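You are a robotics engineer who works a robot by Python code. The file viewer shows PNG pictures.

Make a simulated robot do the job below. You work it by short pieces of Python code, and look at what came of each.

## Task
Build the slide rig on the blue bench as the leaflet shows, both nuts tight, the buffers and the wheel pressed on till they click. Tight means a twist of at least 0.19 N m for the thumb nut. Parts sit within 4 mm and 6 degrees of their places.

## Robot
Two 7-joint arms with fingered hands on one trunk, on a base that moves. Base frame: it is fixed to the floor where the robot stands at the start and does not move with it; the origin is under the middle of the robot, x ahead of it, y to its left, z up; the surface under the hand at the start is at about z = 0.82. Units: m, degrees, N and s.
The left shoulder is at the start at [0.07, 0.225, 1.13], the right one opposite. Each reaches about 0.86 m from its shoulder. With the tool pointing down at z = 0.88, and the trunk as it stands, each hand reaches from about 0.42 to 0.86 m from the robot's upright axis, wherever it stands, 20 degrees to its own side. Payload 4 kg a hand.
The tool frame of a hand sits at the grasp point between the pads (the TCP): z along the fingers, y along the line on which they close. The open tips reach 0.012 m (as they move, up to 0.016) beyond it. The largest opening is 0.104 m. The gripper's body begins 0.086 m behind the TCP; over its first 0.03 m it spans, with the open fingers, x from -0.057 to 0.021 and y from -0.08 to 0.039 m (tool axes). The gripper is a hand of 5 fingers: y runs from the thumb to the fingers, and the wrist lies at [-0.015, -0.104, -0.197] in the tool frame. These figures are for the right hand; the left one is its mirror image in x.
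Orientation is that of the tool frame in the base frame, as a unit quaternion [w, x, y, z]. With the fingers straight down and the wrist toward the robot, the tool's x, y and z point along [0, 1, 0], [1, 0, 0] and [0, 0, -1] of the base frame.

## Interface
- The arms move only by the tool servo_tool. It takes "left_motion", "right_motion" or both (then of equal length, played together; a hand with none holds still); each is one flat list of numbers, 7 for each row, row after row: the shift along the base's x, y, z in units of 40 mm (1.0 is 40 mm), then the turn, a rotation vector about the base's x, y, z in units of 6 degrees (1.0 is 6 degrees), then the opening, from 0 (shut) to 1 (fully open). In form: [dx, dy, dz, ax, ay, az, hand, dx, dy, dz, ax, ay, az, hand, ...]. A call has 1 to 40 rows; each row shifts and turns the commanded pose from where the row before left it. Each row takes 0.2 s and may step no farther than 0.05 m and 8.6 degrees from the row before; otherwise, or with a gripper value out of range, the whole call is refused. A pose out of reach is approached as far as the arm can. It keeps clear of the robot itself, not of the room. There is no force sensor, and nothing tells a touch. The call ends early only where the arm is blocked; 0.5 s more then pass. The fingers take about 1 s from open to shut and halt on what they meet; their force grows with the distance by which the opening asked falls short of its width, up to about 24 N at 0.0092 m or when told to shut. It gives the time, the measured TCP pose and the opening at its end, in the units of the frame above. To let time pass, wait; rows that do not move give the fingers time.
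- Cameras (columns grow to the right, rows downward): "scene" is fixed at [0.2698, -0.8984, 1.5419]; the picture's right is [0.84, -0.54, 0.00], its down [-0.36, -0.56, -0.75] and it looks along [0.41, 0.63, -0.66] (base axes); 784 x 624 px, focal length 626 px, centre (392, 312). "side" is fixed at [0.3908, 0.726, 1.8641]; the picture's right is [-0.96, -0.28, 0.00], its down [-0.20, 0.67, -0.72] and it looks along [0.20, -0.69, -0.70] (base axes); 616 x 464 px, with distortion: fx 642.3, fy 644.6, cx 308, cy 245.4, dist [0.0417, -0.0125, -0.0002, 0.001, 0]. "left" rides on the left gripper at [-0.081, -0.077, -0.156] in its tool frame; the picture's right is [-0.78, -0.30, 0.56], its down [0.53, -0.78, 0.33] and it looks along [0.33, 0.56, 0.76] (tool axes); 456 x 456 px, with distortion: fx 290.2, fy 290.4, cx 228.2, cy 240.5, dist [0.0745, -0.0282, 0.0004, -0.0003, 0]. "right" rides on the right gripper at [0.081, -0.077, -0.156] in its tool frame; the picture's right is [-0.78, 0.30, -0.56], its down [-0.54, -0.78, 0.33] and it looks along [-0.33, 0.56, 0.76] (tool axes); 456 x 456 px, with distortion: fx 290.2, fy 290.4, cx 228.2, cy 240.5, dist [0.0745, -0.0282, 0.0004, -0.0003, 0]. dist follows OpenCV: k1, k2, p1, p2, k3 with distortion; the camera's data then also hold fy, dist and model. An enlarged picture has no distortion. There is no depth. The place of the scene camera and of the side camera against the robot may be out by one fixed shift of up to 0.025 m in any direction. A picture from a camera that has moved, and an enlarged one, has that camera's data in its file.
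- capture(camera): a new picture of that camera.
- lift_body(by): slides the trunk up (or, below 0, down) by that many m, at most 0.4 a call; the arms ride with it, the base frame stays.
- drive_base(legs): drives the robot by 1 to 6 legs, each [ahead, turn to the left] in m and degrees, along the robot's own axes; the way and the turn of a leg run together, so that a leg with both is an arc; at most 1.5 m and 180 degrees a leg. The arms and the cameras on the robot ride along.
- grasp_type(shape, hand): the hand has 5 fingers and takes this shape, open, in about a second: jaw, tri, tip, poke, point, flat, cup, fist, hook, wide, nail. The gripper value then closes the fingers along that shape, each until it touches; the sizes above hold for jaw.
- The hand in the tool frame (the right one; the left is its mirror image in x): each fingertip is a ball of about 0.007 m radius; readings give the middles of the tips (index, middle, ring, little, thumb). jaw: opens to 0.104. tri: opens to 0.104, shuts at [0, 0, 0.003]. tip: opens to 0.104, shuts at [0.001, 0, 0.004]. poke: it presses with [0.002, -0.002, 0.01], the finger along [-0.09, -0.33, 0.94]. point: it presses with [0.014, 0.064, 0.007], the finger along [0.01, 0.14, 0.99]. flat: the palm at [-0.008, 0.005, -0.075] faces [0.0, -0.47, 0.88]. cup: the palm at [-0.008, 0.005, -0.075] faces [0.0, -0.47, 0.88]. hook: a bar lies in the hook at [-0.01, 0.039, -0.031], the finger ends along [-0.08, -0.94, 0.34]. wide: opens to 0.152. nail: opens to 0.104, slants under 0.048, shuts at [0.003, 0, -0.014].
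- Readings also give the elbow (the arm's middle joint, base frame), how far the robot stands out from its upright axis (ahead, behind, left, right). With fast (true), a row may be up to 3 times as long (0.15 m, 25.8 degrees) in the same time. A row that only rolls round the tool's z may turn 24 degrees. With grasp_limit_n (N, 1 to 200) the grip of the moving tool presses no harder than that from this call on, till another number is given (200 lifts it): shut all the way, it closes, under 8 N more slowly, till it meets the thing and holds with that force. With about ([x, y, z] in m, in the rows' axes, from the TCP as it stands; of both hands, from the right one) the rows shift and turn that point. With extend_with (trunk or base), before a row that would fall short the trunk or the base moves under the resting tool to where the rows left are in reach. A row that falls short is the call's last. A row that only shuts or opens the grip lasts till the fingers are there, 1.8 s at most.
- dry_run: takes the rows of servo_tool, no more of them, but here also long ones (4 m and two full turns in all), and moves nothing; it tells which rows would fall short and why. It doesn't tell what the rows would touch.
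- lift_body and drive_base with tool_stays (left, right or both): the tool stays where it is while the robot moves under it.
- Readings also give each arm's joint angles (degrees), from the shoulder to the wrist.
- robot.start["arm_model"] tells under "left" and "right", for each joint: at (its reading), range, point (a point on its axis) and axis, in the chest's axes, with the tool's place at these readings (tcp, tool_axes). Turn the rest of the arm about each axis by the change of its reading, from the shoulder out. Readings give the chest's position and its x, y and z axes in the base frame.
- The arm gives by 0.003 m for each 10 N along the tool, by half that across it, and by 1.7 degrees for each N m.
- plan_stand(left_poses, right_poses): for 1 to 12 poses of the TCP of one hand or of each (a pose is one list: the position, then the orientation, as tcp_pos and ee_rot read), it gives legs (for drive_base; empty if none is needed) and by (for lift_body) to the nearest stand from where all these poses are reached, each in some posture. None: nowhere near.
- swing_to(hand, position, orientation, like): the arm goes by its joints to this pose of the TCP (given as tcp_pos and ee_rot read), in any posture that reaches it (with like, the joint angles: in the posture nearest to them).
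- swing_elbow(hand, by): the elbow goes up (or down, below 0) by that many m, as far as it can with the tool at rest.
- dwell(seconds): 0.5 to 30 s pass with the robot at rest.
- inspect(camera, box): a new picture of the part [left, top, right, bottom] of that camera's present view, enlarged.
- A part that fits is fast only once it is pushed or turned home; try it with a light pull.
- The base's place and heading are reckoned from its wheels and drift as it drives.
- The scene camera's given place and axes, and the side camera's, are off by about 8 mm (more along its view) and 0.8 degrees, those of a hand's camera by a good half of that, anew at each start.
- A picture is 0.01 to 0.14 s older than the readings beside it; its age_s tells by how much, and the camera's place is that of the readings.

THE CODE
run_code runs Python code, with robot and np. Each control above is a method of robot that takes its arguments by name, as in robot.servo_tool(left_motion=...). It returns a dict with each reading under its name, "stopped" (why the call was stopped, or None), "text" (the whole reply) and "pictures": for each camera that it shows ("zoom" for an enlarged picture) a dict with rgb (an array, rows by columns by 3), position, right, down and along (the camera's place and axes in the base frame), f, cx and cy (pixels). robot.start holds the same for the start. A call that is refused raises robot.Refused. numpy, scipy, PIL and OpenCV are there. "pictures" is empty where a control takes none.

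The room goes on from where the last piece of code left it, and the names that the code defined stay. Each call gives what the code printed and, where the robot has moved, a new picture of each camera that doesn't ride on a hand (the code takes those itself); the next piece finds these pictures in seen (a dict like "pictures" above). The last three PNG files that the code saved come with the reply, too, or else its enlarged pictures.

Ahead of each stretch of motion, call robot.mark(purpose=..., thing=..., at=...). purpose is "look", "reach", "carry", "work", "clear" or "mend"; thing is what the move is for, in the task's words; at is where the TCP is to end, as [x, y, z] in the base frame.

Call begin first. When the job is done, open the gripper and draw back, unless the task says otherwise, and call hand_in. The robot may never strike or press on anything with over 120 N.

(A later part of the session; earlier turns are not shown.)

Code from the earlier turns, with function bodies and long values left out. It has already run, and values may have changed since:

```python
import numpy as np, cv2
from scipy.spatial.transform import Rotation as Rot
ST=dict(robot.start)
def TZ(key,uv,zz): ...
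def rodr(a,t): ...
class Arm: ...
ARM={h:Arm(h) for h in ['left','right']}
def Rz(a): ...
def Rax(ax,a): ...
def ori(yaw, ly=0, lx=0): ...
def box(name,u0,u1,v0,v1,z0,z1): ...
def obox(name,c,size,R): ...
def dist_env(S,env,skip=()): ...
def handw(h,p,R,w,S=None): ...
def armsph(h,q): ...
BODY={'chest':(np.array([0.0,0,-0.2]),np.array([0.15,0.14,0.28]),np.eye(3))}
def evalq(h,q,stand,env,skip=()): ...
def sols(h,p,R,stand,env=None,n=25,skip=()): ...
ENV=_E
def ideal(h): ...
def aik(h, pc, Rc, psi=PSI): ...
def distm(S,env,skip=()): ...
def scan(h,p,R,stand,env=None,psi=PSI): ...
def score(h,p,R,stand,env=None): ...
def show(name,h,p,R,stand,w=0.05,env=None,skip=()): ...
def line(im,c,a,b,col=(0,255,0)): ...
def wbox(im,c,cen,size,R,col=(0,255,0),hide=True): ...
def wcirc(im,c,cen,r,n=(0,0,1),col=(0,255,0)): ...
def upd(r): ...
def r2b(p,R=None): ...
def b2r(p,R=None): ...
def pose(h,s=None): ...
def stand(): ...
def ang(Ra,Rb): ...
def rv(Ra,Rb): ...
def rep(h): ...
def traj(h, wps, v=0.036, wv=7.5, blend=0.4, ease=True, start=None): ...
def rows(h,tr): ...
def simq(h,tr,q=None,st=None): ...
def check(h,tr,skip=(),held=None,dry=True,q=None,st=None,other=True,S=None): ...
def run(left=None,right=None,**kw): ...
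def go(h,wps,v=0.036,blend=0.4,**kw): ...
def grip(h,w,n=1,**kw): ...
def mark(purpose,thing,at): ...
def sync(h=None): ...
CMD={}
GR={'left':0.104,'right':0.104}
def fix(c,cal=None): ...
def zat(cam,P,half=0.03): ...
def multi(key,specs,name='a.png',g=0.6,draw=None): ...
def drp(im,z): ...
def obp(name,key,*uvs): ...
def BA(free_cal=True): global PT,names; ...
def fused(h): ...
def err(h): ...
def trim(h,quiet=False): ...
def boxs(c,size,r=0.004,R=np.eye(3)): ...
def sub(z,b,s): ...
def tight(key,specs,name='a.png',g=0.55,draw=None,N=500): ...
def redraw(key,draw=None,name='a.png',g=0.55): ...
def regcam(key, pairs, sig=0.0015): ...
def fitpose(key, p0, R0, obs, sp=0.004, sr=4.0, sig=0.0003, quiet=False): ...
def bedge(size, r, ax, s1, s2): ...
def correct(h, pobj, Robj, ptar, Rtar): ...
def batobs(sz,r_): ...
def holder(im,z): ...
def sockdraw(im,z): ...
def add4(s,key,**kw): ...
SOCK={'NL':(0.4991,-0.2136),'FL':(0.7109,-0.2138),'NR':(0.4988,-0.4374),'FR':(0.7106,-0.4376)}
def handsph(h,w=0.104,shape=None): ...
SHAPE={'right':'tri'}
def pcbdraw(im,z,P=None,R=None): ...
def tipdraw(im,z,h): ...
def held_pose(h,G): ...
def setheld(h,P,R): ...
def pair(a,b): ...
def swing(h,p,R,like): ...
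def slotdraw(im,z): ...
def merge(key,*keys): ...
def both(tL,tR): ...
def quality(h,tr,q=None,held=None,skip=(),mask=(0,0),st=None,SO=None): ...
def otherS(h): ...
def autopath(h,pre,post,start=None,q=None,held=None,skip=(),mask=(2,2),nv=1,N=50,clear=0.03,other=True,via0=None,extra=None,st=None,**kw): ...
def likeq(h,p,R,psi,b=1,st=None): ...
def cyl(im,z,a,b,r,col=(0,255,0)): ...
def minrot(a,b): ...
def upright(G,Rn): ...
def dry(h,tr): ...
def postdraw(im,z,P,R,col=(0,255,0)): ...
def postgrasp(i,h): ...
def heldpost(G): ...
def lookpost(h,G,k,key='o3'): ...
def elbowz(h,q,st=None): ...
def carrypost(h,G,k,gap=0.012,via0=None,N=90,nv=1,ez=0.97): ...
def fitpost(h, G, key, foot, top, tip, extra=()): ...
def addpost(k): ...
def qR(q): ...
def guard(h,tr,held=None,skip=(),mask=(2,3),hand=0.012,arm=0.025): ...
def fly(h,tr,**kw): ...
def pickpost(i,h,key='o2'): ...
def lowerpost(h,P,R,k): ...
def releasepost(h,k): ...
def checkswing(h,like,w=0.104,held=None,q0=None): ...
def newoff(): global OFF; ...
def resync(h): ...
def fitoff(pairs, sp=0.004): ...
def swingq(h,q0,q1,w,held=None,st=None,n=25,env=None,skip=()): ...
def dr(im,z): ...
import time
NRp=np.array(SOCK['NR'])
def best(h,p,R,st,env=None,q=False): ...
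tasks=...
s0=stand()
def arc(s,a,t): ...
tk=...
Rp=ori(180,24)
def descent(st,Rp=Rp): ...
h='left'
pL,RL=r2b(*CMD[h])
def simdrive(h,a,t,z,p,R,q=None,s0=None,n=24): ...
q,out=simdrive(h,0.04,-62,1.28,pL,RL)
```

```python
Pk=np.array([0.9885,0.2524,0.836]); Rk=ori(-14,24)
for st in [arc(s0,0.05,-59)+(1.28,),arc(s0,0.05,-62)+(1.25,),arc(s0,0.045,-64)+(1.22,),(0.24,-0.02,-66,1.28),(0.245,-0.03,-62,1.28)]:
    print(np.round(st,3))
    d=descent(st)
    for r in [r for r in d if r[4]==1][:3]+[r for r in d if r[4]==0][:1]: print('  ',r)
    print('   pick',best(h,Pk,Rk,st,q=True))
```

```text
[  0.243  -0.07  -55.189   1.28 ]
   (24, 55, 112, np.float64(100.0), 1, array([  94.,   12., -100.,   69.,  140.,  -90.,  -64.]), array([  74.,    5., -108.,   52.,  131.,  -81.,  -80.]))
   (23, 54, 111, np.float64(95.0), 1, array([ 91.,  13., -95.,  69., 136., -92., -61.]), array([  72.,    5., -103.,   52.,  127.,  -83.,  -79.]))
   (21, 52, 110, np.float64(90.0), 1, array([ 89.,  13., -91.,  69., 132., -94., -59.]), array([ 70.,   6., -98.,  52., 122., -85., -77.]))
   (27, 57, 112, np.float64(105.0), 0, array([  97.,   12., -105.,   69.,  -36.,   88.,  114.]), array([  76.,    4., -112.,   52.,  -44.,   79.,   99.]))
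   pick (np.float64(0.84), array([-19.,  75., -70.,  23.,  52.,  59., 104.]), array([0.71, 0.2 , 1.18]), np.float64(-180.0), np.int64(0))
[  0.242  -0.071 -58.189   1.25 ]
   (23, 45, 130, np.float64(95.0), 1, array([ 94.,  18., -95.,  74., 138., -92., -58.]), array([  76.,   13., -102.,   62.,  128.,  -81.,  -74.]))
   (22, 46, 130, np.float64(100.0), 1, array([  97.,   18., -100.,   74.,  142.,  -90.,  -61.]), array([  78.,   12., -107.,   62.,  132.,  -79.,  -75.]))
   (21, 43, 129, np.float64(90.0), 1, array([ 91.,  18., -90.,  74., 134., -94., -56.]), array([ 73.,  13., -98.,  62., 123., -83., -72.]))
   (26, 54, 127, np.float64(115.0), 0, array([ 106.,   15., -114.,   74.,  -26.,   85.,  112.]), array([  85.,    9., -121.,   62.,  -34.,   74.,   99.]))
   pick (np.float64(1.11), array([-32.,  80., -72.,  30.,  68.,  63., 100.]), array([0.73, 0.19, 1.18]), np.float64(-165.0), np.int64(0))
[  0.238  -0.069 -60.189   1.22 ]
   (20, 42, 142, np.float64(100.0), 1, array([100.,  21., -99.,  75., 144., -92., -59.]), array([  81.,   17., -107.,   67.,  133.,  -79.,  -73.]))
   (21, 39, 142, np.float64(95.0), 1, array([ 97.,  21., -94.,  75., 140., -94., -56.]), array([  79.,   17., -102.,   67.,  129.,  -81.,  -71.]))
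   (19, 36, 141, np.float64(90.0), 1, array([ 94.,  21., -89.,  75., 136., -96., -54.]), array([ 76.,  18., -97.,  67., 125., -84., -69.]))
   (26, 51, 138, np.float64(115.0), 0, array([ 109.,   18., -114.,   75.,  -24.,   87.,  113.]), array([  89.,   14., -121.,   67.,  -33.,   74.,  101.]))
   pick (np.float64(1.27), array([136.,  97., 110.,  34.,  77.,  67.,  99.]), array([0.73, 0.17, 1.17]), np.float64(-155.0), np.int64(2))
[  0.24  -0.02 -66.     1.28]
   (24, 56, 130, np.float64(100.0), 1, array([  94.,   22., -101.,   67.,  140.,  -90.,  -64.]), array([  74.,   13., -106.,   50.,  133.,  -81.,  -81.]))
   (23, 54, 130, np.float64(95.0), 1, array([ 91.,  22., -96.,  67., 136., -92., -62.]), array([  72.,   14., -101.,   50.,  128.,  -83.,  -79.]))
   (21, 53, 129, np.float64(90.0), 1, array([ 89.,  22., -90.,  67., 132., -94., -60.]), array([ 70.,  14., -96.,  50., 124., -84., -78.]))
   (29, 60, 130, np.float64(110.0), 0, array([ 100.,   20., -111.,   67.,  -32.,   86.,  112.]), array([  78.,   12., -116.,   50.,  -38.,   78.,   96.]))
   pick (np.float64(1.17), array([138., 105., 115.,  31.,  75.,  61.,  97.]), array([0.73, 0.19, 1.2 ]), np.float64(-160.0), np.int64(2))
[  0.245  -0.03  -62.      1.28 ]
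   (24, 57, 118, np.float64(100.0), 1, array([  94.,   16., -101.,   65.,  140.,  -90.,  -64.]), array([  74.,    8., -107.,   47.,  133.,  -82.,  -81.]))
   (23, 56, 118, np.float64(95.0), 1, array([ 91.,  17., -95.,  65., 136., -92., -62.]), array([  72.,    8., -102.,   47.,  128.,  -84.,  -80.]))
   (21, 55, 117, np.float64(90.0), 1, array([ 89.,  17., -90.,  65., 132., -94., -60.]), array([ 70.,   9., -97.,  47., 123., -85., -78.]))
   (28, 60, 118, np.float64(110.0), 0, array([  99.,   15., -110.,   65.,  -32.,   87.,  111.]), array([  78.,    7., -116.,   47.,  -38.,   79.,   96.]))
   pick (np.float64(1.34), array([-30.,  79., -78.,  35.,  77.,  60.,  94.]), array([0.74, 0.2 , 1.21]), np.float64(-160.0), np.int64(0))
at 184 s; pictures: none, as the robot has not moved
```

```python
stA=arc(arc(s0,0.046,0),0,-65)+(1.28,); print(stA)
for r in descent(stA)[:2]: print('  ',r)
def tostand(p,R,sfrom,sto):
    Rr=Rz(sto[2]-sfrom[2]); return np.r_[sto[0],sto[1],sto[3]]+Rr@(np.array(p)-np.r_[sfrom[0],sfrom[1],sfrom[3]]),Rr@R
qL=np.radians(ST['left_joint angles'])
for ph in [[0.92,0.31,0.97],[0.90,0.30,1.0],[0.88,0.32,1.02]]:
    s=scan(h,np.array(ph),Rk,stA)
    for i in range(72):
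        b=0 if s['q'][i,0,1]<np.radians(90) else 0
        for b in (0,2):
          if s['m'][i,b]>25 and abs(np.degrees(s['q'][i,b,0]))<60 and s['q'][i,b,2]<0.3:
            x=swingq(h,qL,s['q'][i,b],0.044)
            tr=traj(h,[(Pk+[-0.005,0.01,0.04],Rk,0.044),(Pk,Rk,0.044)],start=(np.array(ph),Rk,0.044)); r=quality(h,tr,s['q'][i,b],None,('ring',),(0,4),stA)
            print(ph,s['psi'][i].round(),b,np.degrees(s['q'][i,b]).round(),{k:round(float(v)*1000) for k,v in x.items() if k not in('pp','RR')}, None if r is None else (round(r['m']),np.degrees(r['Q'][-1]).round()))
```

```text
(np.float64(0.24584222113562423), np.float64(-0.04608098955275547), np.float64(-61.18893072110059), 1.28)
   (30, 57, 123, np.float64(110.0), 0, array([ 100.,   16., -111.,   70.,  -32.,   85.,  112.]), array([  78.,    9., -116.,   53.,  -39.,   77.,   98.]))
   (28, 55, 123, np.float64(105.0), 0, array([  97.,   17., -106.,   70.,  -36.,   87.,  115.]), array([  76.,    9., -112.,   53.,  -43.,   78.,   99.]))
[0.92, 0.31, 0.97] -125.0 2 [ -37.   94. -106.   59.  102.   87.   86.] {'hand': 93, 'arm': 224, 'body': 256, 'hb': 343, 'dev': 234, 'sink': 183, 'L': 809} (28, array([-22.,  77., -92.,  30.,  81.,  64.,  97.]))
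[0.9, 0.3, 1.0] -130.0 2 [ -20.  101. -120.   69.   96.   87.   81.] {'hand': 96, 'arm': 235, 'body': 255, 'hb': 343, 'dev': 227, 'sink': 188, 'L': 783} (28, array([ -13.,   76., -108.,   30.,   89.,   66.,   97.]))
[0.9, 0.3, 1.0] -125.0 2 [ -33.  100. -111.   69.  100.   90.   82.] {'hand': 87, 'arm': 228, 'body': 255, 'hb': 343, 'dev': 234, 'sink': 197, 'L': 797} (28, array([-20.,  77., -94.,  30.,  82.,  64.,  97.]))
at 184 s; pictures: none, as the robot has not moved
```

```python
for ph in [[0.92,0.31,0.97],[0.90,0.28,1.0]]:
    s=scan(h,np.array(ph),Rk,stA)
    for i in range(0,72,2):
        b=1
        if s['m'][i,b]>22 and abs(np.degrees(s['q'][i,b,0]))<60:
            x=swingq(h,qL,s['q'][i,b],0.044)
            tr=traj(h,[(Pk+[-0.005,0.01,0.04],Rk,0.044),(Pk,Rk,0.044),(Pk+[0,0,0.03],Rk,0.044),([0.84,0.25,1.12],ori(-30,24),0.025)],start=(np.array(ph),Rk,0.044)); r=quality(h,tr,s['q'][i,b],None,('ring','bench'),(0,0),stA)
            print(ph,s['psi'][i].round(),b,np.degrees(s['q'][i,b]).round(),{k:round(float(v)*1000) for k,v in x.items() if k not in('pp','RR')}, None if r is None else (round(r['m']),round(r['arm']*1000),np.degrees(r['Q'][-1]).round()))
            if r is not None:
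                s2=scan(h,np.r_[NRp,1.11],Rp,stA); j=np.argmin(abs(s2['psi']-95))
                x=swingq(h,r['Q'][-1],s2['q'][j,1],0.025,st=stA); print('      ->',{k:round(float(v)*1000) for k,v in x.items() if k not in('pp','RR')})
```

```text
[0.92, 0.31, 0.97] 30.0 1 [-39.  39. 104.  59.  72. -91. -35.] {'hand': 243, 'arm': 342, 'body': 186, 'hb': 343, 'dev': 139, 'sink': 0, 'L': 699} (1, 122, array([ -45.,   37.,  115.,   85.,   85., -114.,  -21.]))
      -> {'hand': -42, 'arm': -39, 'body': 140, 'hb': 286, 'dev': 192, 'sink': 121, 'L': 963}
at 184 s; pictures: none, as the robot has not moved
```

```python
ph=np.array([0.90,0.30,0.99])
s=scan(h,ph,Rk,stA)
for i in range(72):
    for b in (0,2):
        if s['m'][i,b]>15 and s['q'][i,b,5]>0: print(s['psi'][i].round(),b,np.degrees(s['q'][i,b]).round(),s['m'][i,b].round(),s['el'][i].round(2))
# how does the carry go from the high-elbow pick posture?
s=scan(h,Pk,Rk,stA)
for psi in [-180,-170,-160,-150]:
    i=np.argmin(abs(s['psi']-psi)); q=s['q'][i,0]; print(np.degrees(q).round())
    tr=traj(h,[(Pk+[0,0,0.03],Rk),([0.80,0.22,1.08],ori(-45,20)),([0.62,-0.1,1.16],ori(-115,20)),(np.r_[NRp,1.13],Rp),(np.r_[NRp,1.09],Rp)],start=(Pk,Rk,0.025))
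    r=quality(h,tr,q,None,(),(3,3),stA); print('   ',None if r is None else ({k:round(float(v),3) for k,v in r.items() if k!='Q'},np.degrees(r['Q'][::4]).round(),np.degrees(r['Q'][-1]).round()))
```

```text
-140.0 2 [   2.  103. -132.   68.   89.   81.   81.] 15.0 [0.75 0.17 1.34]
-135.0 2 [  -8.  102. -127.   68.   93.   83.   81.] 20.0 [0.76 0.16 1.33]
-130.0 2 [ -20.  100. -119.   68.   97.   86.   81.] 28.0 [0.77 0.15 1.32]
-125.0 0 [145.  81.  72.  68. 101.  89.  81.] 25.0 [0.77 0.15 1.31]
-125.0 2 [ -35.   99. -108.   68.  101.   89.   81.] 26.0 [0.77 0.15 1.31]
-120.0 0 [127.  81.  85.  68. 105.  92.  82.] 23.0 [0.78 0.14 1.3 ]
-115.0 0 [109.  81.  99.  68. 109.  95.  83.] 20.0 [0.78 0.13 1.29]
-110.0 0 [ 92.  81. 111.  68. 113.  97.  84.] 18.0 [0.78 0.13 1.27]
20.0 0 [ -33.   36.  110.   68. -116.   99.  148.] 16.0 [0.59 0.23 1.07]
25.0 0 [ -36.   36.  108.   68. -112.   96.  149.] 19.0 [0.58 0.24 1.08]
30.0 0 [ -39.   35.  106.   68. -108.   94.  150.] 21.0 [0.57 0.25 1.08]
35.0 0 [ -42.   34.  103.   68. -103.   91.  151.] 21.0 [0.57 0.26 1.09]
40.0 0 [-45.  34. 101.  68. -99.  88. 151.] 21.0 [0.56 0.26 1.1 ]
45.0 0 [-49.  33.  98.  68. -95.  85. 152.] 17.0 [0.55 0.27 1.11]
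150.0 2 [  64.  131. -129.   68.   18.   49.  106.] 16.0 [0.61 0.29 1.36]
155.0 2 [  61.  129. -131.   68.   24.   50.  102.] 16.0 [0.62 0.29 1.36]
[-46.  74. -43.  30.  54.  57. 100.]
    None
[-38.  76. -60.  30.  64.  59.  98.]
    None
[-28.  76. -79.  30.  74.  62.  97.]
    None
[-18.  76. -99.  30.  84.  65.  97.]
    None
at 184 s; pictures: none, as the robot has not moved
```

```python
def plan(h,pre,post,via0,start=None,q=None,held=None,skip=(),mask=(2,2),clear=0.03,st=None,gens=14,pop=14,extra=None,SO=None,sig=(0.04,0.25),mm=24,seed=0,quiet=False,**kw):
    st=stand() if st is None else st
    s0_=(r2b(*CMD[h])+(GR[h],)) if start is None else start
    q=np.radians(ST[h+'_joint angles']) if q is None else q
    base=[(np.array(v[0],float),v[1]) for v in via0]; lim=ARM[h].lim
    b=post[0]; g0=pre[-1][2] if pre and len(pre[-1])>2 and pre[-1][2] is not None else s0_[2]; g1=b[2] if len(b)>2 and b[2] is not None else g0
    def mk(x): return traj(h,list(pre)+[(p+xx[:3],Rot.from_rotvec(xx[3:]).as_matrix()@R,g0+(g1-g0)*(i+1)/(len(base)+1)) for i,((p,R),xx) in enumerate(zip(base,x))]+list(post),start=s0_,**kw)
    pen=lambda v,t: max(0,1-v/t)
    def cost(x):
        tr=mk(x); r=quality(h,tr,q,held,skip,mask,st,SO)
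        if r is None:
            Q,OK=simq(h,tr,q,st); return 2000+1000*(1-np.mean(OK))+len(tr),tr,None
        Q=r['Q']; mv=np.degrees(np.minimum(Q-lim[:,0],lim[:,1]-Q)); mv[:,3]=np.minimum(np.degrees(Q[:,3])+5,mv[:,3]+8); mv=mv.min(1)
        return r['n']*2+r['travel']/25+150*pen(r['hand'],clear)+150*pen(r['arm'],0.05)+60*pen(r['body'],0.05)+100*pen(r['other'],0.06)+120*pen(mv[2:].min(),mm)+5*np.maximum(0,1-mv/mm).sum()+max(0,r['jump']-14)*2+(extra(r) if extra else 0),tr,r
    rg=np.random.default_rng(seed); mu=np.zeros((len(base),6)); sd=np.tile([sig[0]]*3+[sig[1]]*3,(len(base),1)).astype(float); bst=cost(mu)+(mu,)
    for g in range(gens if len(base) else 0):
        X=[mu+sd*rg.normal(size=mu.shape) for _ in range(pop)]; C=[cost(x)+(x,) for x in X]+[bst]; C.sort(key=lambda c:c[0]); bst=C[0]
        E=np.array([c[3] for c in C[:4]]); w=np.array([0.4,0.3,0.2,0.1])[:,None,None]; new=(E*w).sum(0); sd=0.65*sd+0.35*np.sqrt((w*(E-mu)**2).sum(0)); mu=new
    r=bst[2]
    if r is None: print('no path',round(bst[0])); return bst[1],None
    if not quiet: print(h,'plan cost',round(bst[0]),{k:(round(float(v*1000)) if k in('hand','arm','body','other') else round(float(v))) for k,v in r.items() if k!='Q'},'qend',np.degrees(r['Q'][-1]).round())
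    plan.last=r; return bst[1],r['Q'][-1]
t0=time.time()
s=scan(h,Pk,Rk,stA); i=np.argmin(abs(s['psi']-60)); q=s['q'][i,1]; print(np.degrees(q).round())
tr,qe=plan(h,[(Pk+[0,0,0.03],Rk)],[(np.r_[NRp,1.12],Rp),(np.r_[NRp,1.085],Rp),(np.r_[NRp,0.882],Rp)],[([0.80,0.15,1.0],ori(-60,20)),([0.62,-0.1,1.14],ori(-120,20))],start=(Pk,Rk,0.025),q=q,mask=(3,9),st=stA)
print(time.time()-t0)
if qe is not None: print(np.degrees(plan.last['Q'][::3]).round())
```

```text
[-35.  50.  66.  30. 101. -63. -50.]
left plan cost 379 {'m': 1, 'mend': 15, 'hand': 50, 'arm': 34, 'body': 81, 'other': 1000, 'travel': 961, 'jump': 18, 'n': 44} qend [  54.    8.  -60.   53.   89. -100.  -72.]
87.10406470298767
[[ -36.   49.   66.   31.  101.  -63.  -49.]
 [ -45.   33.   78.   59.  107.  -64.  -47.]
 [ -42.   18.   89.   73.  119.  -72.  -58.]
 [ -36.    9.   97.   80.  133.  -83.  -66.]
 [ -36.    8.   96.   85.  137.  -94.  -68.]
 [ -40.   10.   89.   93.  132. -102.  -68.]
 [ -42.   14.   81.  104.  126. -106.  -67.]
 [ -42.   21.   69.  114.  119. -108.  -62.]
 [ -35.   32.   52.  126.  115. -102.  -51.]
 [ -12.   52.   20.  128.  112.  -92.  -39.]
 [  34.   47.  -24.  117.  109.  -96.  -31.]
 [  57.   25.  -40.   93.  105. -109.  -34.]
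 [  67.   11.  -51.   70.  101. -113.  -48.]
 [  59.   11.  -56.   65.   94. -107.  -59.]
 [  54.    8.  -60.   53.   89. -100.  -71.]]
at 184 s; pictures: none, as the robot has not moved
```

```python
A=ARM['left']; print({k:(v if np.size(v)<30 else np.shape(v)) for k,v in vars(A).items()})
o=A.fk(np.radians(ST['left_joint angles'])); print([np.shape(x) for x in o]); print(o[2]); print(armsph('left',np.radians(ST['left_joint angles'])))
import dis
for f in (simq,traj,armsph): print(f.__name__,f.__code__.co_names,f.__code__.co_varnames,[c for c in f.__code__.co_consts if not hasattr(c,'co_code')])
print([m for m in dir(A) if not m.startswith('_')]); 
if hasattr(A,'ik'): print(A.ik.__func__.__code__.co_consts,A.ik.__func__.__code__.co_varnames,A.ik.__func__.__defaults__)
```

```text
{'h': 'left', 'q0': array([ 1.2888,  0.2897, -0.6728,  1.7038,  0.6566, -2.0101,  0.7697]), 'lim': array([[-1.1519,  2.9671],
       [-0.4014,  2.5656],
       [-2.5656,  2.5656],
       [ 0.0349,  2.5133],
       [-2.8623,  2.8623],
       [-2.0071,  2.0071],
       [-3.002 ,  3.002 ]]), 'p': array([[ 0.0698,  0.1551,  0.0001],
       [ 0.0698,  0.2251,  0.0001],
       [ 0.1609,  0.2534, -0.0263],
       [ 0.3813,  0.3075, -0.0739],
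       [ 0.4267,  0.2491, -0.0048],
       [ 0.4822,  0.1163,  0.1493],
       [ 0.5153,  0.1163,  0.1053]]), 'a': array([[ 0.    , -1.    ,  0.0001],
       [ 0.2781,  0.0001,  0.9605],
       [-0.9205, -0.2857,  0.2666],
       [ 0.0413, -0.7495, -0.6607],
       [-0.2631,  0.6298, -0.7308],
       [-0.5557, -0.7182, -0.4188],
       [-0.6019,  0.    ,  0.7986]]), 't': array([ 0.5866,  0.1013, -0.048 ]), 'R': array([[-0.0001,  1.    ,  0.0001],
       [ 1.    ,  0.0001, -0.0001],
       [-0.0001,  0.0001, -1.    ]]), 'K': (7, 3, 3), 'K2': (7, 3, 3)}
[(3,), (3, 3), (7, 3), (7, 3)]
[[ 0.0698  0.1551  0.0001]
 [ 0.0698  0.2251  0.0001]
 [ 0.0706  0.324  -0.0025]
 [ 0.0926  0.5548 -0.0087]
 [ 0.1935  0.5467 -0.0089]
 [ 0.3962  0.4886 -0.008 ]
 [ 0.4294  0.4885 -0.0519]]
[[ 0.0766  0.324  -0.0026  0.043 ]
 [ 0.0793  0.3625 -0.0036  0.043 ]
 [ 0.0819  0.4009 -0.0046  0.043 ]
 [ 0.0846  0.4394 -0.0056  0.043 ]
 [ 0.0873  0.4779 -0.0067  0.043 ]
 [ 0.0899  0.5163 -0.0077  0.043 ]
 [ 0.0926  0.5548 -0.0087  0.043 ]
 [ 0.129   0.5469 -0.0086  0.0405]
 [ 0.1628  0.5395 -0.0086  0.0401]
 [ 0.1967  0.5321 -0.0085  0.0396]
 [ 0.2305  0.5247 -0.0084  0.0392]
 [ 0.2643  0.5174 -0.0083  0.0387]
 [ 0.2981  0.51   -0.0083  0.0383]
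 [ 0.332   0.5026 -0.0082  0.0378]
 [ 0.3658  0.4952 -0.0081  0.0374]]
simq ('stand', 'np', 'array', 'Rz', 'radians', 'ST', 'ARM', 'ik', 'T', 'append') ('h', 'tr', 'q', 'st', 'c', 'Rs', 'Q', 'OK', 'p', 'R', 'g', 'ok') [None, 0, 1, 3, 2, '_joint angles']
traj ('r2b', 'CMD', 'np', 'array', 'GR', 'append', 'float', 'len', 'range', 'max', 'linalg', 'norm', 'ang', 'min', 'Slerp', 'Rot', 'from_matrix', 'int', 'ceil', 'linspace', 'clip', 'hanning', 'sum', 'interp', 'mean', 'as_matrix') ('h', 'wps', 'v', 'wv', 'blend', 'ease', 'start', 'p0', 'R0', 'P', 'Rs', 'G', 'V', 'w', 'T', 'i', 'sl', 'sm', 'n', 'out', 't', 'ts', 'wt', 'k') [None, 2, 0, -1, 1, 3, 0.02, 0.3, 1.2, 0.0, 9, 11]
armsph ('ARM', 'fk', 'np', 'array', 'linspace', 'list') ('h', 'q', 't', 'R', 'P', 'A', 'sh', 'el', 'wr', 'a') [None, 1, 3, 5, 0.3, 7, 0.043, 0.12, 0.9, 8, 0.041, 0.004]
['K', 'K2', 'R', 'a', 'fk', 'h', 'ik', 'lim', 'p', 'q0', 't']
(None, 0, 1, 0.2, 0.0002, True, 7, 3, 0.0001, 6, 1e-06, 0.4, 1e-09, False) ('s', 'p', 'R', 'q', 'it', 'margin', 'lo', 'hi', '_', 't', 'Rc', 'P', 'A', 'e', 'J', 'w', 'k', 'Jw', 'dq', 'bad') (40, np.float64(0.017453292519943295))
at 184 s; pictures: none, as the robot has not moved
```

```python
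def bfk(h,Q):
    A=ARM[h]; n=len(Q); d=Q-A.q0; R=np.tile(np.eye(3),(n,1,1)); t=np.zeros((n,3)); P=np.empty((n,7,3)); X=np.empty((n,7,3))
    Ri=np.eye(3)+np.sin(d)[:,:,None,None]*A.K+(1-np.cos(d))[:,:,None,None]*A.K2
    ti=A.p-np.einsum('nkij,kj->nki',Ri,A.p)
    for i in range(7):
        P[:,i]=R@A.p[i]+t; X[:,i]=R@A.a[i]; t=t+np.einsum('nij,nj->ni',R,ti[:,i]); R=R@Ri[:,i]
    return R@A.t+t,R@A.R,P,X
def bsim(h,Ps,Rs_,q0):
    # Ps (n,T,3) chest frame
    n,Tn=Ps.shape[:2]; q=np.tile(q0,(n,1)) if np.ndim(q0)==1 else q0.copy(); Q=np.empty((n,Tn,7)); E=np.empty((n,Tn))
    for k in range(Tn):
        for it in range(4):
            t,R,P,X=bfk(h,q); D=Rs_[:,k]@R.transpose(0,2,1); w=0.5*np.stack([D[:,2,1]-D[:,1,2],D[:,0,2]-D[:,2,0],D[:,1,0]-D[:,0,1]],1)
            e=np.c_[Ps[:,k]-t,0.2*w]
            if it==3: break
            J=np.concatenate([np.cross(X,t[:,None]-P),0.2*X],2).transpose(0,2,1)
            dq=np.einsum('nij,ni->nj',J,np.linalg.solve(J@J.transpose(0,2,1)+1e-6*np.eye(6),e[:,:,None])[:,:,0])
            q=q+dq*np.minimum(1,0.4/(np.abs(dq).max(1,keepdims=True)+1e-9))*(0.5 if it==0 else 1)
        Q[:,k]=q; E[:,k]=np.linalg.norm(e,axis=1)
    return Q,E
def barm(h,Q):
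    t,R,P,X=bfk(h,Q); a=np.linspace(0.3,1,7)[None,:,None]; b=np.linspace(0.12,0.9,8)[None,:,None]
    return np.concatenate([P[:,1,None]*(1-a)+P[:,3,None]*a,P[:,3,None]*(1-b)+P[:,5,None]*b],1),np.r_[[0.043]*7,0.041-0.004*np.linspace(0.12,0.9,8)]
def bdist(X,r,env,skip=(),cut=0.08):
    # X (...,m,3), r (m,) -> min over m
    sh=X.shape[:-1]; Y=X.reshape(-1,3); rr=np.broadcast_to(r,sh).reshape(-1); D=np.full(len(Y),cut); 
    for k,(c,hs,R) in env.items():
        if k in skip: continue
        ex=np.abs(R)@hs+cut+0.05; m=np.nonzero((np.abs(Y[:,2]-c[2])<ex[2])&(np.abs(Y[:,0]-c[0])<ex[0])&(np.abs(Y[:,1]-c[1])<ex[1]))[0]
        if not len(m): continue
        d=np.abs((Y[m]-c)@R)-hs; d=np.linalg.norm(np.maximum(d,0),axis=1)+np.minimum(d.max(1),0)-rr[m]; D[m]=np.minimum(D[m],d)
    return D.reshape(sh).min(-1)
def beval(h,trs,q,st,held=None,skip=(),mask=(2,2),SO=None,env=None):
    env=ENV if env is None else env
    Tn=max(len(t) for t in trs); n=len(trs); L=np.array([len(t) for t in trs])
    Ps=np.array([[t[min(k,len(t)-1)][0] for k in range(Tn)] for t in trs]); Rs_=np.array([[t[min(k,len(t)-1)][1] for k in range(Tn)] for t in trs])
    c=np.array([st[0],st[1],st[3]]); Rb=Rz(st[2]); Q,E=bsim(h,(Ps-c)@Rb,Rb.T@Rs_,q); lim=ARM[h].lim
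    mv=np.degrees(np.minimum(Q-lim[:,0],lim[:,1]-Q)); mv[:,:,3]=np.minimum(np.degrees(Q[:,:,3])+3,np.degrees(lim[3,1]-Q[:,:,3])+10); mv=mv.min(2)
    H=handsph(h,max(max(w[2] for w in trs[0]),0.005)); H=H[np.r_[0:len(H):2,8,17]]; H=H if held is None else np.r_[H,held]
    X=Ps[:,:,None]+np.einsum('ntij,mj->ntmi',Rs_,H[:,:3]); dh=bdist(X,H[:,3],env,skip); hb=bdist((X-c)@Rb,H[:,3],BODY)
    idx=np.arange(Tn)[None]; dh=np.where((idx>=mask[0])&(idx<L[:,None]-mask[1]),dh,1)
    A,ra=barm(h,Q.reshape(-1,7)); A=A.reshape(n,Tn,15,3); db=np.minimum(bdist(A[:,:,3:],ra[3:],BODY),hb); Aw=c+A@Rb.T; da=bdist(Aw,ra,env,skip)
    do=np.ones(n)
    if SO is not None:
        Y=np.concatenate([X[:,:,::4],Aw[:,:,::2]],2); ry=np.r_[H[::4,3],ra[::2]]
        do=(np.linalg.norm(Y[:,:,:,None]-SO[::2,:3],axis=-1)-ry[:,None]-SO[::2,3]).min((1,2,3))
    dq=np.degrees(np.abs(np.diff(np.concatenate([np.broadcast_to(q,(n,7))[:,None],Q],1),axis=1)))
    return [dict(m=mv[i,min(2,L[i]-1):].min(),mend=mv[i,-1],hand=dh[i].min(),arm=da[i].min(),body=db[i].min(),other=do[i],travel=dq[i].sum(),jump=dq[i].max(),n=L[i],e=E[i].max()*1000,Q=Q[i,:L[i]],mv=mv[i,:L[i]]) for i in range(n)]
def plan(h,pre,post,via0,start=None,q=None,held=None,skip=(),mask=(2,2),clear=0.03,st=None,gens=18,pop=24,extra=None,SO=None,sig=(0.04,0.25),mm=24,seed=0,quiet=False,env=None,**kw):
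    st=stand() if st is None else st
    s0_=(r2b(*CMD[h])+(GR[h],)) if start is None else start
    q=np.radians(ST[h+'_joint angles']) if q is None else q
    base=[(np.array(v[0],float),v[1]) for v in via0]
    b=post[0]; g0=pre[-1][2] if pre and len(pre[-1])>2 and pre[-1][2] is not None else s0_[2]; g1=b[2] if len(b)>2 and b[2] is not None else g0
    def mk(x): return traj(h,list(pre)+[(p+xx[:3],Rot.from_rotvec(xx[3:]).as_matrix()@R,g0+(g1-g0)*(i+1)/(len(base)+1)) for i,((p,R),xx) in enumerate(zip(base,x))]+list(post),start=s0_,**kw)
    pen=lambda v,t: max(0,1-v/t)
    def costs(X):
        trs=[mk(x) for x in X]; rs=beval(h,trs,q,st,held,skip,mask,SO,env)
        return [(r['n']*2+r['travel']/25+150*pen(r['hand'],clear)+150*pen(r['arm'],0.05)+60*pen(r['body'],0.05)+100*pen(r['other'],0.06)+120*pen(r['m'],mm)+5*np.maximum(0,1-r['mv']/mm).sum()+max(0,r['jump']-14)*2+min(max(0,r['e']-0.5)*30,1500)+(extra(r) if extra else 0),tr,r,x) for r,tr,x in zip(rs,trs,X)]
    rg=np.random.default_rng(seed); mu=np.zeros((len(base),6)); sd=np.tile([sig[0]]*3+[sig[1]]*3,(len(base),1)).astype(float); bst=costs([mu])[0]
    for g in range(gens if len(base) else 0):
        C=costs([mu+sd*rg.normal(size=mu.shape) for _ in range(pop)])+[bst]; C.sort(key=lambda c:c[0]); bst=C[0]
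        E=np.array([c[3] for c in C[:5]]); w=np.array([0.35,0.25,0.2,0.12,0.08])[:,None,None]; new=(E*w).sum(0); sd=0.65*sd+0.35*np.sqrt((w*(E-mu)**2).sum(0)); mu=new
    r=bst[2]; plan.last=r; plan.cost=bst[0]
    if not quiet: print(h,'plan cost',round(bst[0]),{k:(round(float(v*1000)) if k in('hand','arm','body','other') else round(float(v))) for k,v in r.items() if k not in('Q','mv')},'qend',np.degrees(r['Q'][-1]).round())
    return bst[1],r['Q'][-1]
r=beval(h,[tr],q,stA)[0]; print(np.degrees(r['Q'][-1]).round(),r['e'],r['hand'],r['arm'])
t0=time.time()
for hd,z in [(-38,1.28),(-45,1.28),(-38,1.22)]:
    st1=(0.246,-0.046,hd,z); s=scan(h,Pk,Rk,st1); print(st1)
    for i in range(0,72,3):
        if s['m'][i,1]>22 and s['de'][i]>0.04: print('  ',s['psi'][i].round(),np.degrees(s['q'][i,1]).round(),s['m'][i,1].round(),s['el'][i].round(2))
tr,qe=plan(h,[(Pk+[0,0,0.03],Rk)],[(np.r_[NRp,1.12],Rp),(np.r_[NRp,1.085],Rp),(np.r_[NRp,0.882],Rp)],[([0.80,0.15,1.0],ori(-60,20)),([0.62,-0.1,1.14],ori(-120,20))],start=(Pk,Rk,0.025),q=q,mask=(3,9),st=stA)
print(time.time()-t0); print(np.degrees(plan.last['Q'][::3]).round())
```

```text
[  53.    7.  -56.   53.   85. -102.  -72.] 0.01421003793440119 0.006000000000000095 0.028943569340439207
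(0.246, -0.046, -38, 1.28)
   -90.0 [ 57.  41. 123.  43. -36. -77. -76.] 24.0 [0.73 0.15 1.14]
   -75.0 [ 51.  38. 113.  43. -23. -80. -71.] 34.0 [0.72 0.15 1.12]
   -60.0 [ 44.  37. 103.  43. -10. -82. -65.] 33.0 [0.71 0.15 1.1 ]
   -45.0 [ 38.  36.  93.  43.   4. -82. -59.] 33.0 [0.69 0.16 1.08]
   -30.0 [ 31.  36.  82.  43.  17. -81. -54.] 34.0 [0.68 0.17 1.06]
   -15.0 [ 25.  37.  72.  43.  30. -79. -49.] 36.0 [0.66 0.19 1.06]
   0.0 [ 19.  40.  62.  43.  43. -76. -44.] 39.0 [0.65 0.21 1.05]
   15.0 [ 13.  42.  52.  43.  55. -71. -40.] 41.0 [0.63 0.23 1.06]
   30.0 [  7.  46.  42.  43.  68. -66. -37.] 41.0 [0.63 0.26 1.06]
   45.0 [  3.  50.  31.  43.  81. -61. -36.] 41.0 [0.62 0.28 1.08]
   60.0 [ -1.  55.  20.  43.  95. -55. -35.] 41.0 [0.62 0.3  1.1 ]
   75.0 [ -3.  60.   8.  43. 110. -50. -37.] 41.0 [0.62 0.31 1.12]
   90.0 [ -4.  66.  -6.  43. 126. -45. -41.] 38.0 [0.63 0.32 1.14]
(0.246, -0.046, -45, 1.28)
   -75.0 [ 45.  46. 122.  43. -23. -82. -73.] 25.0 [0.73 0.14 1.12]
   -60.0 [ 38.  44. 113.  43. -10. -84. -67.] 31.0 [0.72 0.14 1.1 ]
   -45.0 [ 31.  42. 103.  43.   3. -84. -62.] 31.0 [0.7  0.15 1.08]
   -30.0 [ 24.  41.  94.  43.  17. -83. -56.] 32.0 [0.69 0.16 1.06]
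   -15.0 [ 17.  41.  84.  43.  30. -81. -51.] 34.0 [0.67 0.18 1.06]
   0.0 [ 10.  42.  75.  43.  43. -77. -46.] 38.0 [0.65 0.2  1.05]
   15.0 [  4.  44.  65.  43.  56. -73. -43.] 41.0 [0.64 0.22 1.06]
   30.0 [ -3.  47.  56.  43.  69. -68. -40.] 41.0 [0.63 0.24 1.06]
   45.0 [ -9.  50.  47.  43.  82. -63. -38.] 41.0 [0.63 0.26 1.08]
   60.0 [-15.  54.  37.  43.  96. -57. -38.] 41.0 [0.63 0.28 1.1 ]
   75.0 [-20.  58.  27.  43. 111. -52. -40.] 41.0 [0.63 0.29 1.12]
   90.0 [-24.  63.  16.  43. 127. -47. -43.] 37.0 [0.64 0.3  1.14]
   165.0 [  43.   81. -120.   43. -136.  -45.  -80.] 27.0 [0.71 0.27 1.22]
(0.246, -0.046, -38, 1.22)
   -105.0 [ 74.  41. 124.  55. -50. -80. -81.] 23.0 [0.76 0.13 1.14]
   -90.0 [ 66.  38. 115.  55. -38. -85. -76.] 30.0 [0.75 0.12 1.11]
   -75.0 [ 58.  36. 106.  55. -25. -89. -69.] 26.0 [0.74 0.12 1.08]
   -60.0 [ 50.  34.  98.  55. -12. -91. -63.] 24.0 [0.72 0.13 1.05]
   -45.0 [ 42.  34.  89.  55.   2. -92. -56.] 23.0 [0.7  0.14 1.03]
   -30.0 [ 34.  35.  80.  55.  15. -91. -49.] 24.0 [0.68 0.16 1.01]
   -15.0 [ 26.  36.  71.  55.  28. -88. -42.] 27.0 [0.66 0.18 0.99]
   0.0 [ 18.  39.  62.  55.  41. -84. -36.] 31.0 [0.64 0.21 0.99]
   15.0 [ 11.  43.  54.  55.  54. -79. -31.] 36.0 [0.63 0.24 0.99]
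   30.0 [  4.  47.  45.  55.  66. -73. -28.] 42.0 [0.62 0.27 1.01]
   45.0 [ -3.  52.  37.  55.  78. -66. -25.] 49.0 [0.61 0.3  1.03]
   60.0 [ -9.  58.  29.  55.  91. -59. -25.] 53.0 [0.61 0.32 1.05]
   75.0 [-15.  64.  20.  55. 105. -52. -26.] 51.0 [0.61 0.34 1.08]
   90.0 [-20.  70.  11.  55. 121. -45. -29.] 43.0 [0.62 0.35 1.11]
   105.0 [-22.  77.  -0.  55. 139. -40. -36.] 25.0 [0.63 0.35 1.14]
left plan cost 302 {'m': 6, 'mend': 19, 'hand': 35, 'arm': 37, 'body': 80, 'other': 1000, 'travel': 904, 'jump': 25, 'n': 42, 'e': 0} qend [ 57.   9. -68.  53.  96. -96. -72.]
7.886991500854492
[[ -36.   49.   66.   31.  101.  -63.  -49.]
 [ -46.   33.   79.   59.  107.  -66.  -48.]
 [ -43.   18.   90.   73.  120.  -76.  -59.]
 [ -38.   13.   93.   83.  130.  -84.  -64.]
 [ -32.   16.   90.   94.  135.  -88.  -66.]
 [ -24.   23.   83.  101.  138.  -89.  -68.]
 [ -14.   34.   71.  103.  140.  -89.  -71.]
 [ -10.   44.   56.  109.  137.  -88.  -72.]
 [  -4.   59.   34.  115.  134.  -82.  -68.]
 [  41.   64.  -21.  113.  127.  -81.  -58.]
 [  63.   39.  -43.   99.  115.  -97.  -45.]
 [  72.   16.  -57.   73.  110. -109.  -46.]
 [  66.   14.  -63.   67.  103. -104.  -56.]
 [  59.   11.  -67.   57.   97.  -98.  -68.]]
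at 184 s; pictures: none, as the robot has not moved
```

```python
s0=stand(); st1=arc(s0,0.05,-48)+(1.28,); st2=arc(st1,0,-20)+(1.28,); print(np.round(st1,3),np.round(st2,3))
for r in descent(st2)[:1]: print('  ',r)
ph=np.array([0.93,0.30,0.97]); pp_,Rp_=tostand(ph,Rk,st1,s0); print(pp_)
pL,RL=r2b(*CMD['left'])
tL=traj('left',[(pp_,Rp_,0.046)]); r=beval('left',[tL],qL,s0)[0]; print({k:np.round(v,3) for k,v in r.items() if k not in('Q','mv')},np.degrees(r['Q'][-1]).round())
q1=r['Q'][-1]
t2=traj('left',[(Pk+[0,0,0.04],Rk,0.046),(Pk,Rk,0.046)],start=(ph,Rk,0.046)); r=beval('left',[t2],q1,st1,skip=('ring','bench'))[0]; print({k:np.round(v,3) for k,v in r.items() if k not in('Q','mv')},np.degrees(r['Q'][-1]).round())
qpick=r['Q'][-1]
# carry to the pre-turn pose
pc,Rc=tostand(np.r_[NRp,1.12],Rp,st2,st1); print(pc)
s2=scan('left',np.r_[NRp,1.12],Rp,st2)
for psi in [90,100,110]:
    j=np.argmin(abs(s2['psi']-psi)); print(np.degrees(s2['q'][j,1]).round())
qd=s2['q'][np.argmin(abs(s2['psi']-98)),1]
tr,qe=plan('left',[(Pk+[0,0,0.03],Rk)],[(pc,Rc)],[([0.80,0.2,1.03],ori(-50,20)),([0.66,-0.05,1.14],ori(-110,20))],start=(Pk,Rk,0.025),q=qpick,mask=(3,0),st=st1,extra=lambda r:np.degrees(np.abs(r['Q'][-1]-qd)).max()*2)
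print(np.degrees(plan.last['Q'][::3]).round())
```

```text
[  0.246  -0.066 -44.189   1.28 ] [  0.246  -0.066 -64.189   1.28 ]
   (29, 52, 142, np.float64(110.0), 0, array([ 102.,   24., -112.,   80.,  -32.,   81.,  115.]), array([  80.,   17., -118.,   65.,  -39.,   71.,  100.]))
[0.386  0.7044 0.9648]
{'m': np.float64(1.469), 'mend': np.float64(1.469), 'hand': np.float64(0.08), 'arm': np.float64(0.08), 'body': np.float64(0.08), 'other': np.float64(1.0), 'travel': np.float64(447.78), 'jump': np.float64(11.015), 'n': np.int64(14), 'e': np.float64(0.01)} [  80.  113. -116.   65.  163.  -44.  -50.]
{'m': np.float64(-53.716), 'mend': np.float64(-53.716), 'hand': np.float64(0.011), 'arm': np.float64(0.08), 'body': np.float64(0.08), 'other': np.float64(1.0), 'travel': np.float64(295.273), 'jump': np.float64(36.939), 'n': np.int64(7), 'e': np.float64(12.612)} [ 164.  106. -201.   36.  168.  -45.  -59.]
[ 0.6106 -0.3284  1.12  ]
[ 91.  27. -90.  80. 134. -91. -53.]
[  98.   26. -101.   80.  142.  -87.  -58.]
[ 105.   25. -111.   80.  150.  -83.  -64.]
left plan cost 498 {'m': -31, 'mend': 24, 'hand': 34, 'arm': 80, 'body': 80, 'other': 1000, 'travel': 726, 'jump': 31, 'n': 29, 'e': 1} qend [ 97.  26. -98.  80. 140. -88. -57.]
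[[ 162.  105. -200.   37.  169.  -44.  -59.]
 [  99.   98. -147.   49.  184.  -56.  -71.]
 [  90.  106. -118.   50.  164.  -79.  -73.]
 [  87.  111. -100.   58.  154.  -97.  -77.]
 [  89.  117.  -97.   85.  151.  -91.  -83.]
 [  92.  117.  -95.  105.  148.  -85.  -88.]
 [  94.  109.  -94.  121.  144.  -77.  -90.]
 [  96.   89.  -92.  128.  138.  -70.  -83.]
 [  97.   55.  -94.  110.  135.  -74.  -62.]
 [  97.   28.  -98.   82.  140.  -87.  -57.]]
at 184 s; pictures: none, as the robot has not moved
```

```python
def pr(r): print({k:(round(float(v*1000)) if k in('hand','arm','body','other') else round(float(v))) for k,v in r.items() if k not in('Q','mv')},np.degrees(r['Q'][-1]).round())
s=scan('left',ph,Rk,st1)
for psi in [50,60,70,80]:
    q1=s['q'][np.argmin(abs(s['psi']-psi)),1]; x=swingq('left',qL,q1,0.104); print(psi,np.degrees(q1).round(),{k:round(float(v)*1000) for k,v in x.items() if k not in('pp','RR')})
    r=beval('left',[t2],q1,st1,skip=('ring','bench'))[0]; pr(r); qpick=r['Q'][-1]
    tr,qe=plan('left',[(Pk+[0,0,0.03],Rk)],[(pc,Rc)],[([0.80,0.2,1.0],ori(-50,20)),([0.68,-0.05,1.14],ori(-110,20))],start=(Pk,Rk,0.025),q=qpick,mask=(3,0),st=st1,extra=lambda r:np.degrees(np.abs(r['Q'][-1]-qd)).max()*2,gens=12)
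print(np.degrees(plan.last['Q'][::3]).round())
```

```text
50 [-34.  50.  70.  65.  86. -76. -25.] {'hand': 243, 'arm': 349, 'body': 214, 'hb': 343, 'dev': 70, 'sink': 0, 'L': 438}
{'m': 39, 'mend': 39, 'hand': 11, 'arm': 80, 'body': 80, 'other': 1000, 'travel': 118, 'jump': 8, 'n': 7, 'e': 0} [ -7.  53.  44.  36.  85. -63. -43.]
left plan cost 311 {'m': 3, 'mend': 3, 'hand': 51, 'arm': 61, 'body': 80, 'other': 1000, 'travel': 737, 'jump': 13, 'n': 31, 'e': 0} qend [  69.   19.  -52.   80.  109. -112.  -41.]
60 [-42.  52.  68.  65.  94. -71. -25.] {'hand': 239, 'arm': 353, 'body': 218, 'hb': 343, 'dev': 61, 'sink': 0, 'L': 425}
{'m': 34, 'mend': 39, 'hand': 11, 'arm': 80, 'body': 80, 'other': 1000, 'travel': 125, 'jump': 8, 'n': 7, 'e': 0} [-10.  55.  37.  36.  94. -60. -43.]
left plan cost 301 {'m': 5, 'mend': 5, 'hand': 41, 'arm': 59, 'body': 80, 'other': 1000, 'travel': 725, 'jump': 15, 'n': 32, 'e': 0} qend [  70.   20.  -54.   80.  111. -110.  -41.]
70 [-50.  54.  65.  65. 103. -65. -26.] {'hand': 219, 'arm': 352, 'body': 222, 'hb': 343, 'dev': 59, 'sink': 2, 'L': 420}
{'m': 27, 'mend': 39, 'hand': 11, 'arm': 80, 'body': 80, 'other': 1000, 'travel': 135, 'jump': 10, 'n': 7, 'e': 0} [-13.  57.  30.  36. 104. -57. -43.]
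left plan cost 307 {'m': 4, 'mend': 4, 'hand': 39, 'arm': 75, 'body': 80, 'other': 1000, 'travel': 727, 'jump': 17, 'n': 31, 'e': 0} qend [  69.   20.  -54.   80.  111. -111.  -41.]
80 [-58.  56.  64.  65. 112. -60. -28.] {'hand': 200, 'arm': 348, 'body': 227, 'hb': 343, 'dev': 64, 'sink': 10, 'L': 424}
{'m': 20, 'mend': 39, 'hand': 11, 'arm': 80, 'body': 80, 'other': 1000, 'travel': 150, 'jump': 11, 'n': 7, 'e': 0} [-15.  60.  23.  36. 115. -54. -45.]
left plan cost 301 {'m': 6, 'mend': 6, 'hand': 39, 'arm': 80, 'body': 80, 'other': 1000, 'travel': 773, 'jump': 19, 'n': 34, 'e': 0} qend [  71.   21.  -57.   80.  113. -109.  -42.]
[[ -17.   61.   23.   37.  115.  -54.  -44.]
 [ -36.   54.   44.   53.  121.  -59.  -54.]
 [ -40.   46.   56.   57.  128.  -76.  -74.]
 [ -41.   41.   62.   59.  134.  -94.  -89.]
 [ -40.   37.   62.   78.  137.  -93.  -88.]
 [ -34.   38.   59.   93.  139.  -89.  -86.]
 [ -25.   43.   51.  103.  140.  -84.  -87.]
 [ -13.   53.   36.  108.  140.  -78.  -87.]
 [   8.   72.    3.  111.  139.  -71.  -79.]
 [  49.   55.  -32.  107.  121.  -86.  -55.]
 [  65.   34.  -49.   93.  114. -101.  -44.]
 [  71.   21.  -57.   80.  113. -109.  -42.]]
at 184 s; pictures: none, as the robot has not moved
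```

```python
def sweep(legs,s=None,poses=None,qs=None,held=None,n=12):
    s=stand() if s is None else s; s_=s; out={}
    cur=s
    for a,t in legs:
        for f in np.linspace(0,1,n+1)[1:]:
            st=arc(cur,a*f,t*f)+(s[3],)
            for h in ('left','right'):
                q=np.radians(ST[h+'_joint angles']) if qs is None or h not in qs else qs[h]
                t_,R,_,_=ARM[h].fk(q); c=np.r_[st[0],st[1],st[3]]; Rb=Rz(st[2]); H=handsph(h,max(ST[h+'_grip_width'],0.01))
                if held and h in held: H=np.r_[H,held[h]]
                S=np.c_[c+(t_+H[:,:3]@R.T)@Rb.T,H[:,3]]; A=armsph(h,q); S=np.r_[S,np.c_[c+A[:,:3]@Rb.T,A[:,3]]]
                d=dist_env(S,ENV); 
                if h not in out or d[0]*1000<out[h][0]: out[h]=(round(d[0]*1000),d[1],round(f,2))
        cur=arc(cur,a,t)
    print('sweep',out,np.round(cur,3)); return out
def drive(legs,**kw):
    r=upd(robot.drive_base(legs=[[float(a),float(t)] for a,t in legs],**kw)); print(r['stopped']); newoff(); resync('left'); resync('right'); print(np.round(stand(),4)); return r
p,R=r2b(*CMD['right']); tR=traj('right',[(p-0.05*R[:,2],R,0.033)]); guard('right',tR,mask=(0,0),hand=0.003); run(right=tR); rep('right')
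mark('reach','ring holder',Pk)
upd(robot.grasp_type(shape='tip',hand='left')); GR['left']=0.104; print(ST['left_fingertips'],ST['left_grip_width'])
s=scan('left',ph,Rk,st1); q1=s['q'][np.argmin(abs(s['psi']-60)),1]
swing('left',pp_,Rp_,np.degrees(q1))
o=sweep([(0.05,-48)])
```

```text
right t=184.7 tcp [ 0.4965 -0.491   0.9583] err mm [-0.6  1.6 -0.5] deg [-0.07  0.07  0.27] w 0.0343 q [-33.1, 34.1, 45.7, 78.4, 129.7, -89.8, -16.9] el [ 0.165 -0.477  1.047]
right t=184.7 tcp [ 0.4965 -0.491   0.9583] err mm [-0.6  1.6 -0.5] deg [-0.07  0.07  0.27] w 0.0343 q [-33.1, 34.1, 45.7, 78.4, 129.7, -89.8, -16.9] el [ 0.165 -0.477  1.047]
[[-0.0019, 0.0571, 0.0013], [0.0092, -0.004, -0.0428], [0.0243, -0.0068, -0.0556], [0.0359, -0.0071, -0.0624], [0.0001, -0.0574, 0.0015]] 0.0908
left t=188.9 tcp [0.3868 0.7046 0.9643] err mm [ 0.8  0.2 -0.5] deg [ 0.01 -0.25 -0.13] w 0.0908 q [-41.6, 51.8, 67.6, 64.9, 94.5, -71.0, -25.5] el [0.115 0.44  1.128]
sweep {'left': (61, 'wall', np.float64(1.0)), 'right': (59, 'PNR', np.float64(0.08))} [  0.244  -0.066 -44.189]
at 189 s; pictures: scene, side
```

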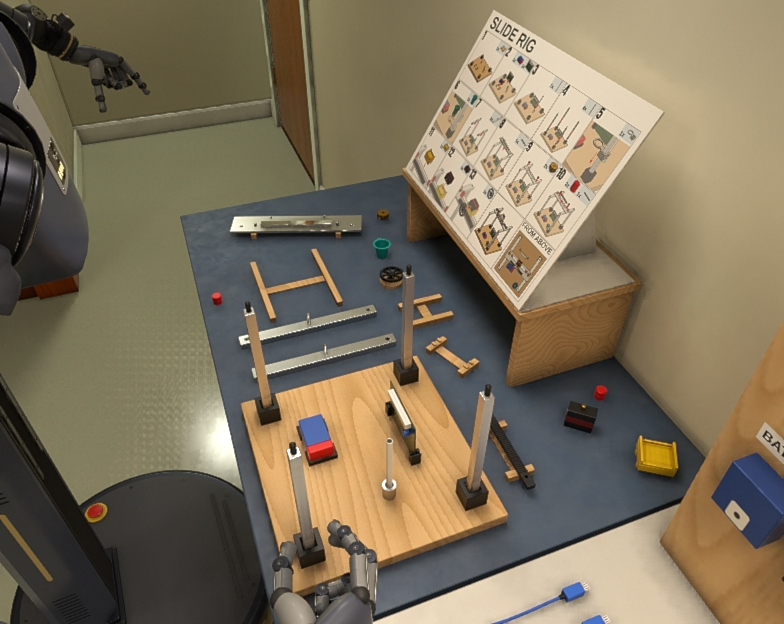

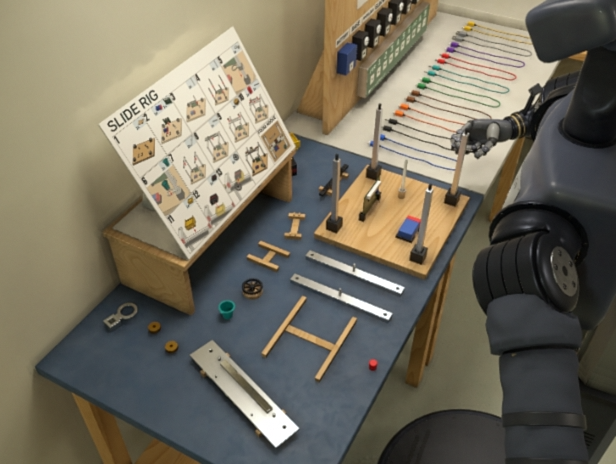

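```python
tight('rh',[('side',[0.984,0.232,0.835],0.042),('scene',[0.794,0.116,0.842],0.028),('side',[0.794,0.116,0.842],0.028)],N=620,g=0.5,name='a.png')
tight('pt',[(c,np.r_[SOCK[k],1.048],0.018) for k in ['NL','FL'] for c in ['scene','side']],N=450,g=0.5,name='b.png')
tight('pt2',[(c,np.r_[SOCK[k],1.048],0.018) for k in ['NR','FR'] for c in ['scene','side']],N=450,g=0.5,name='c.png')
```

```text
at 193 s; pictures: a.png, b.png, c.png
```

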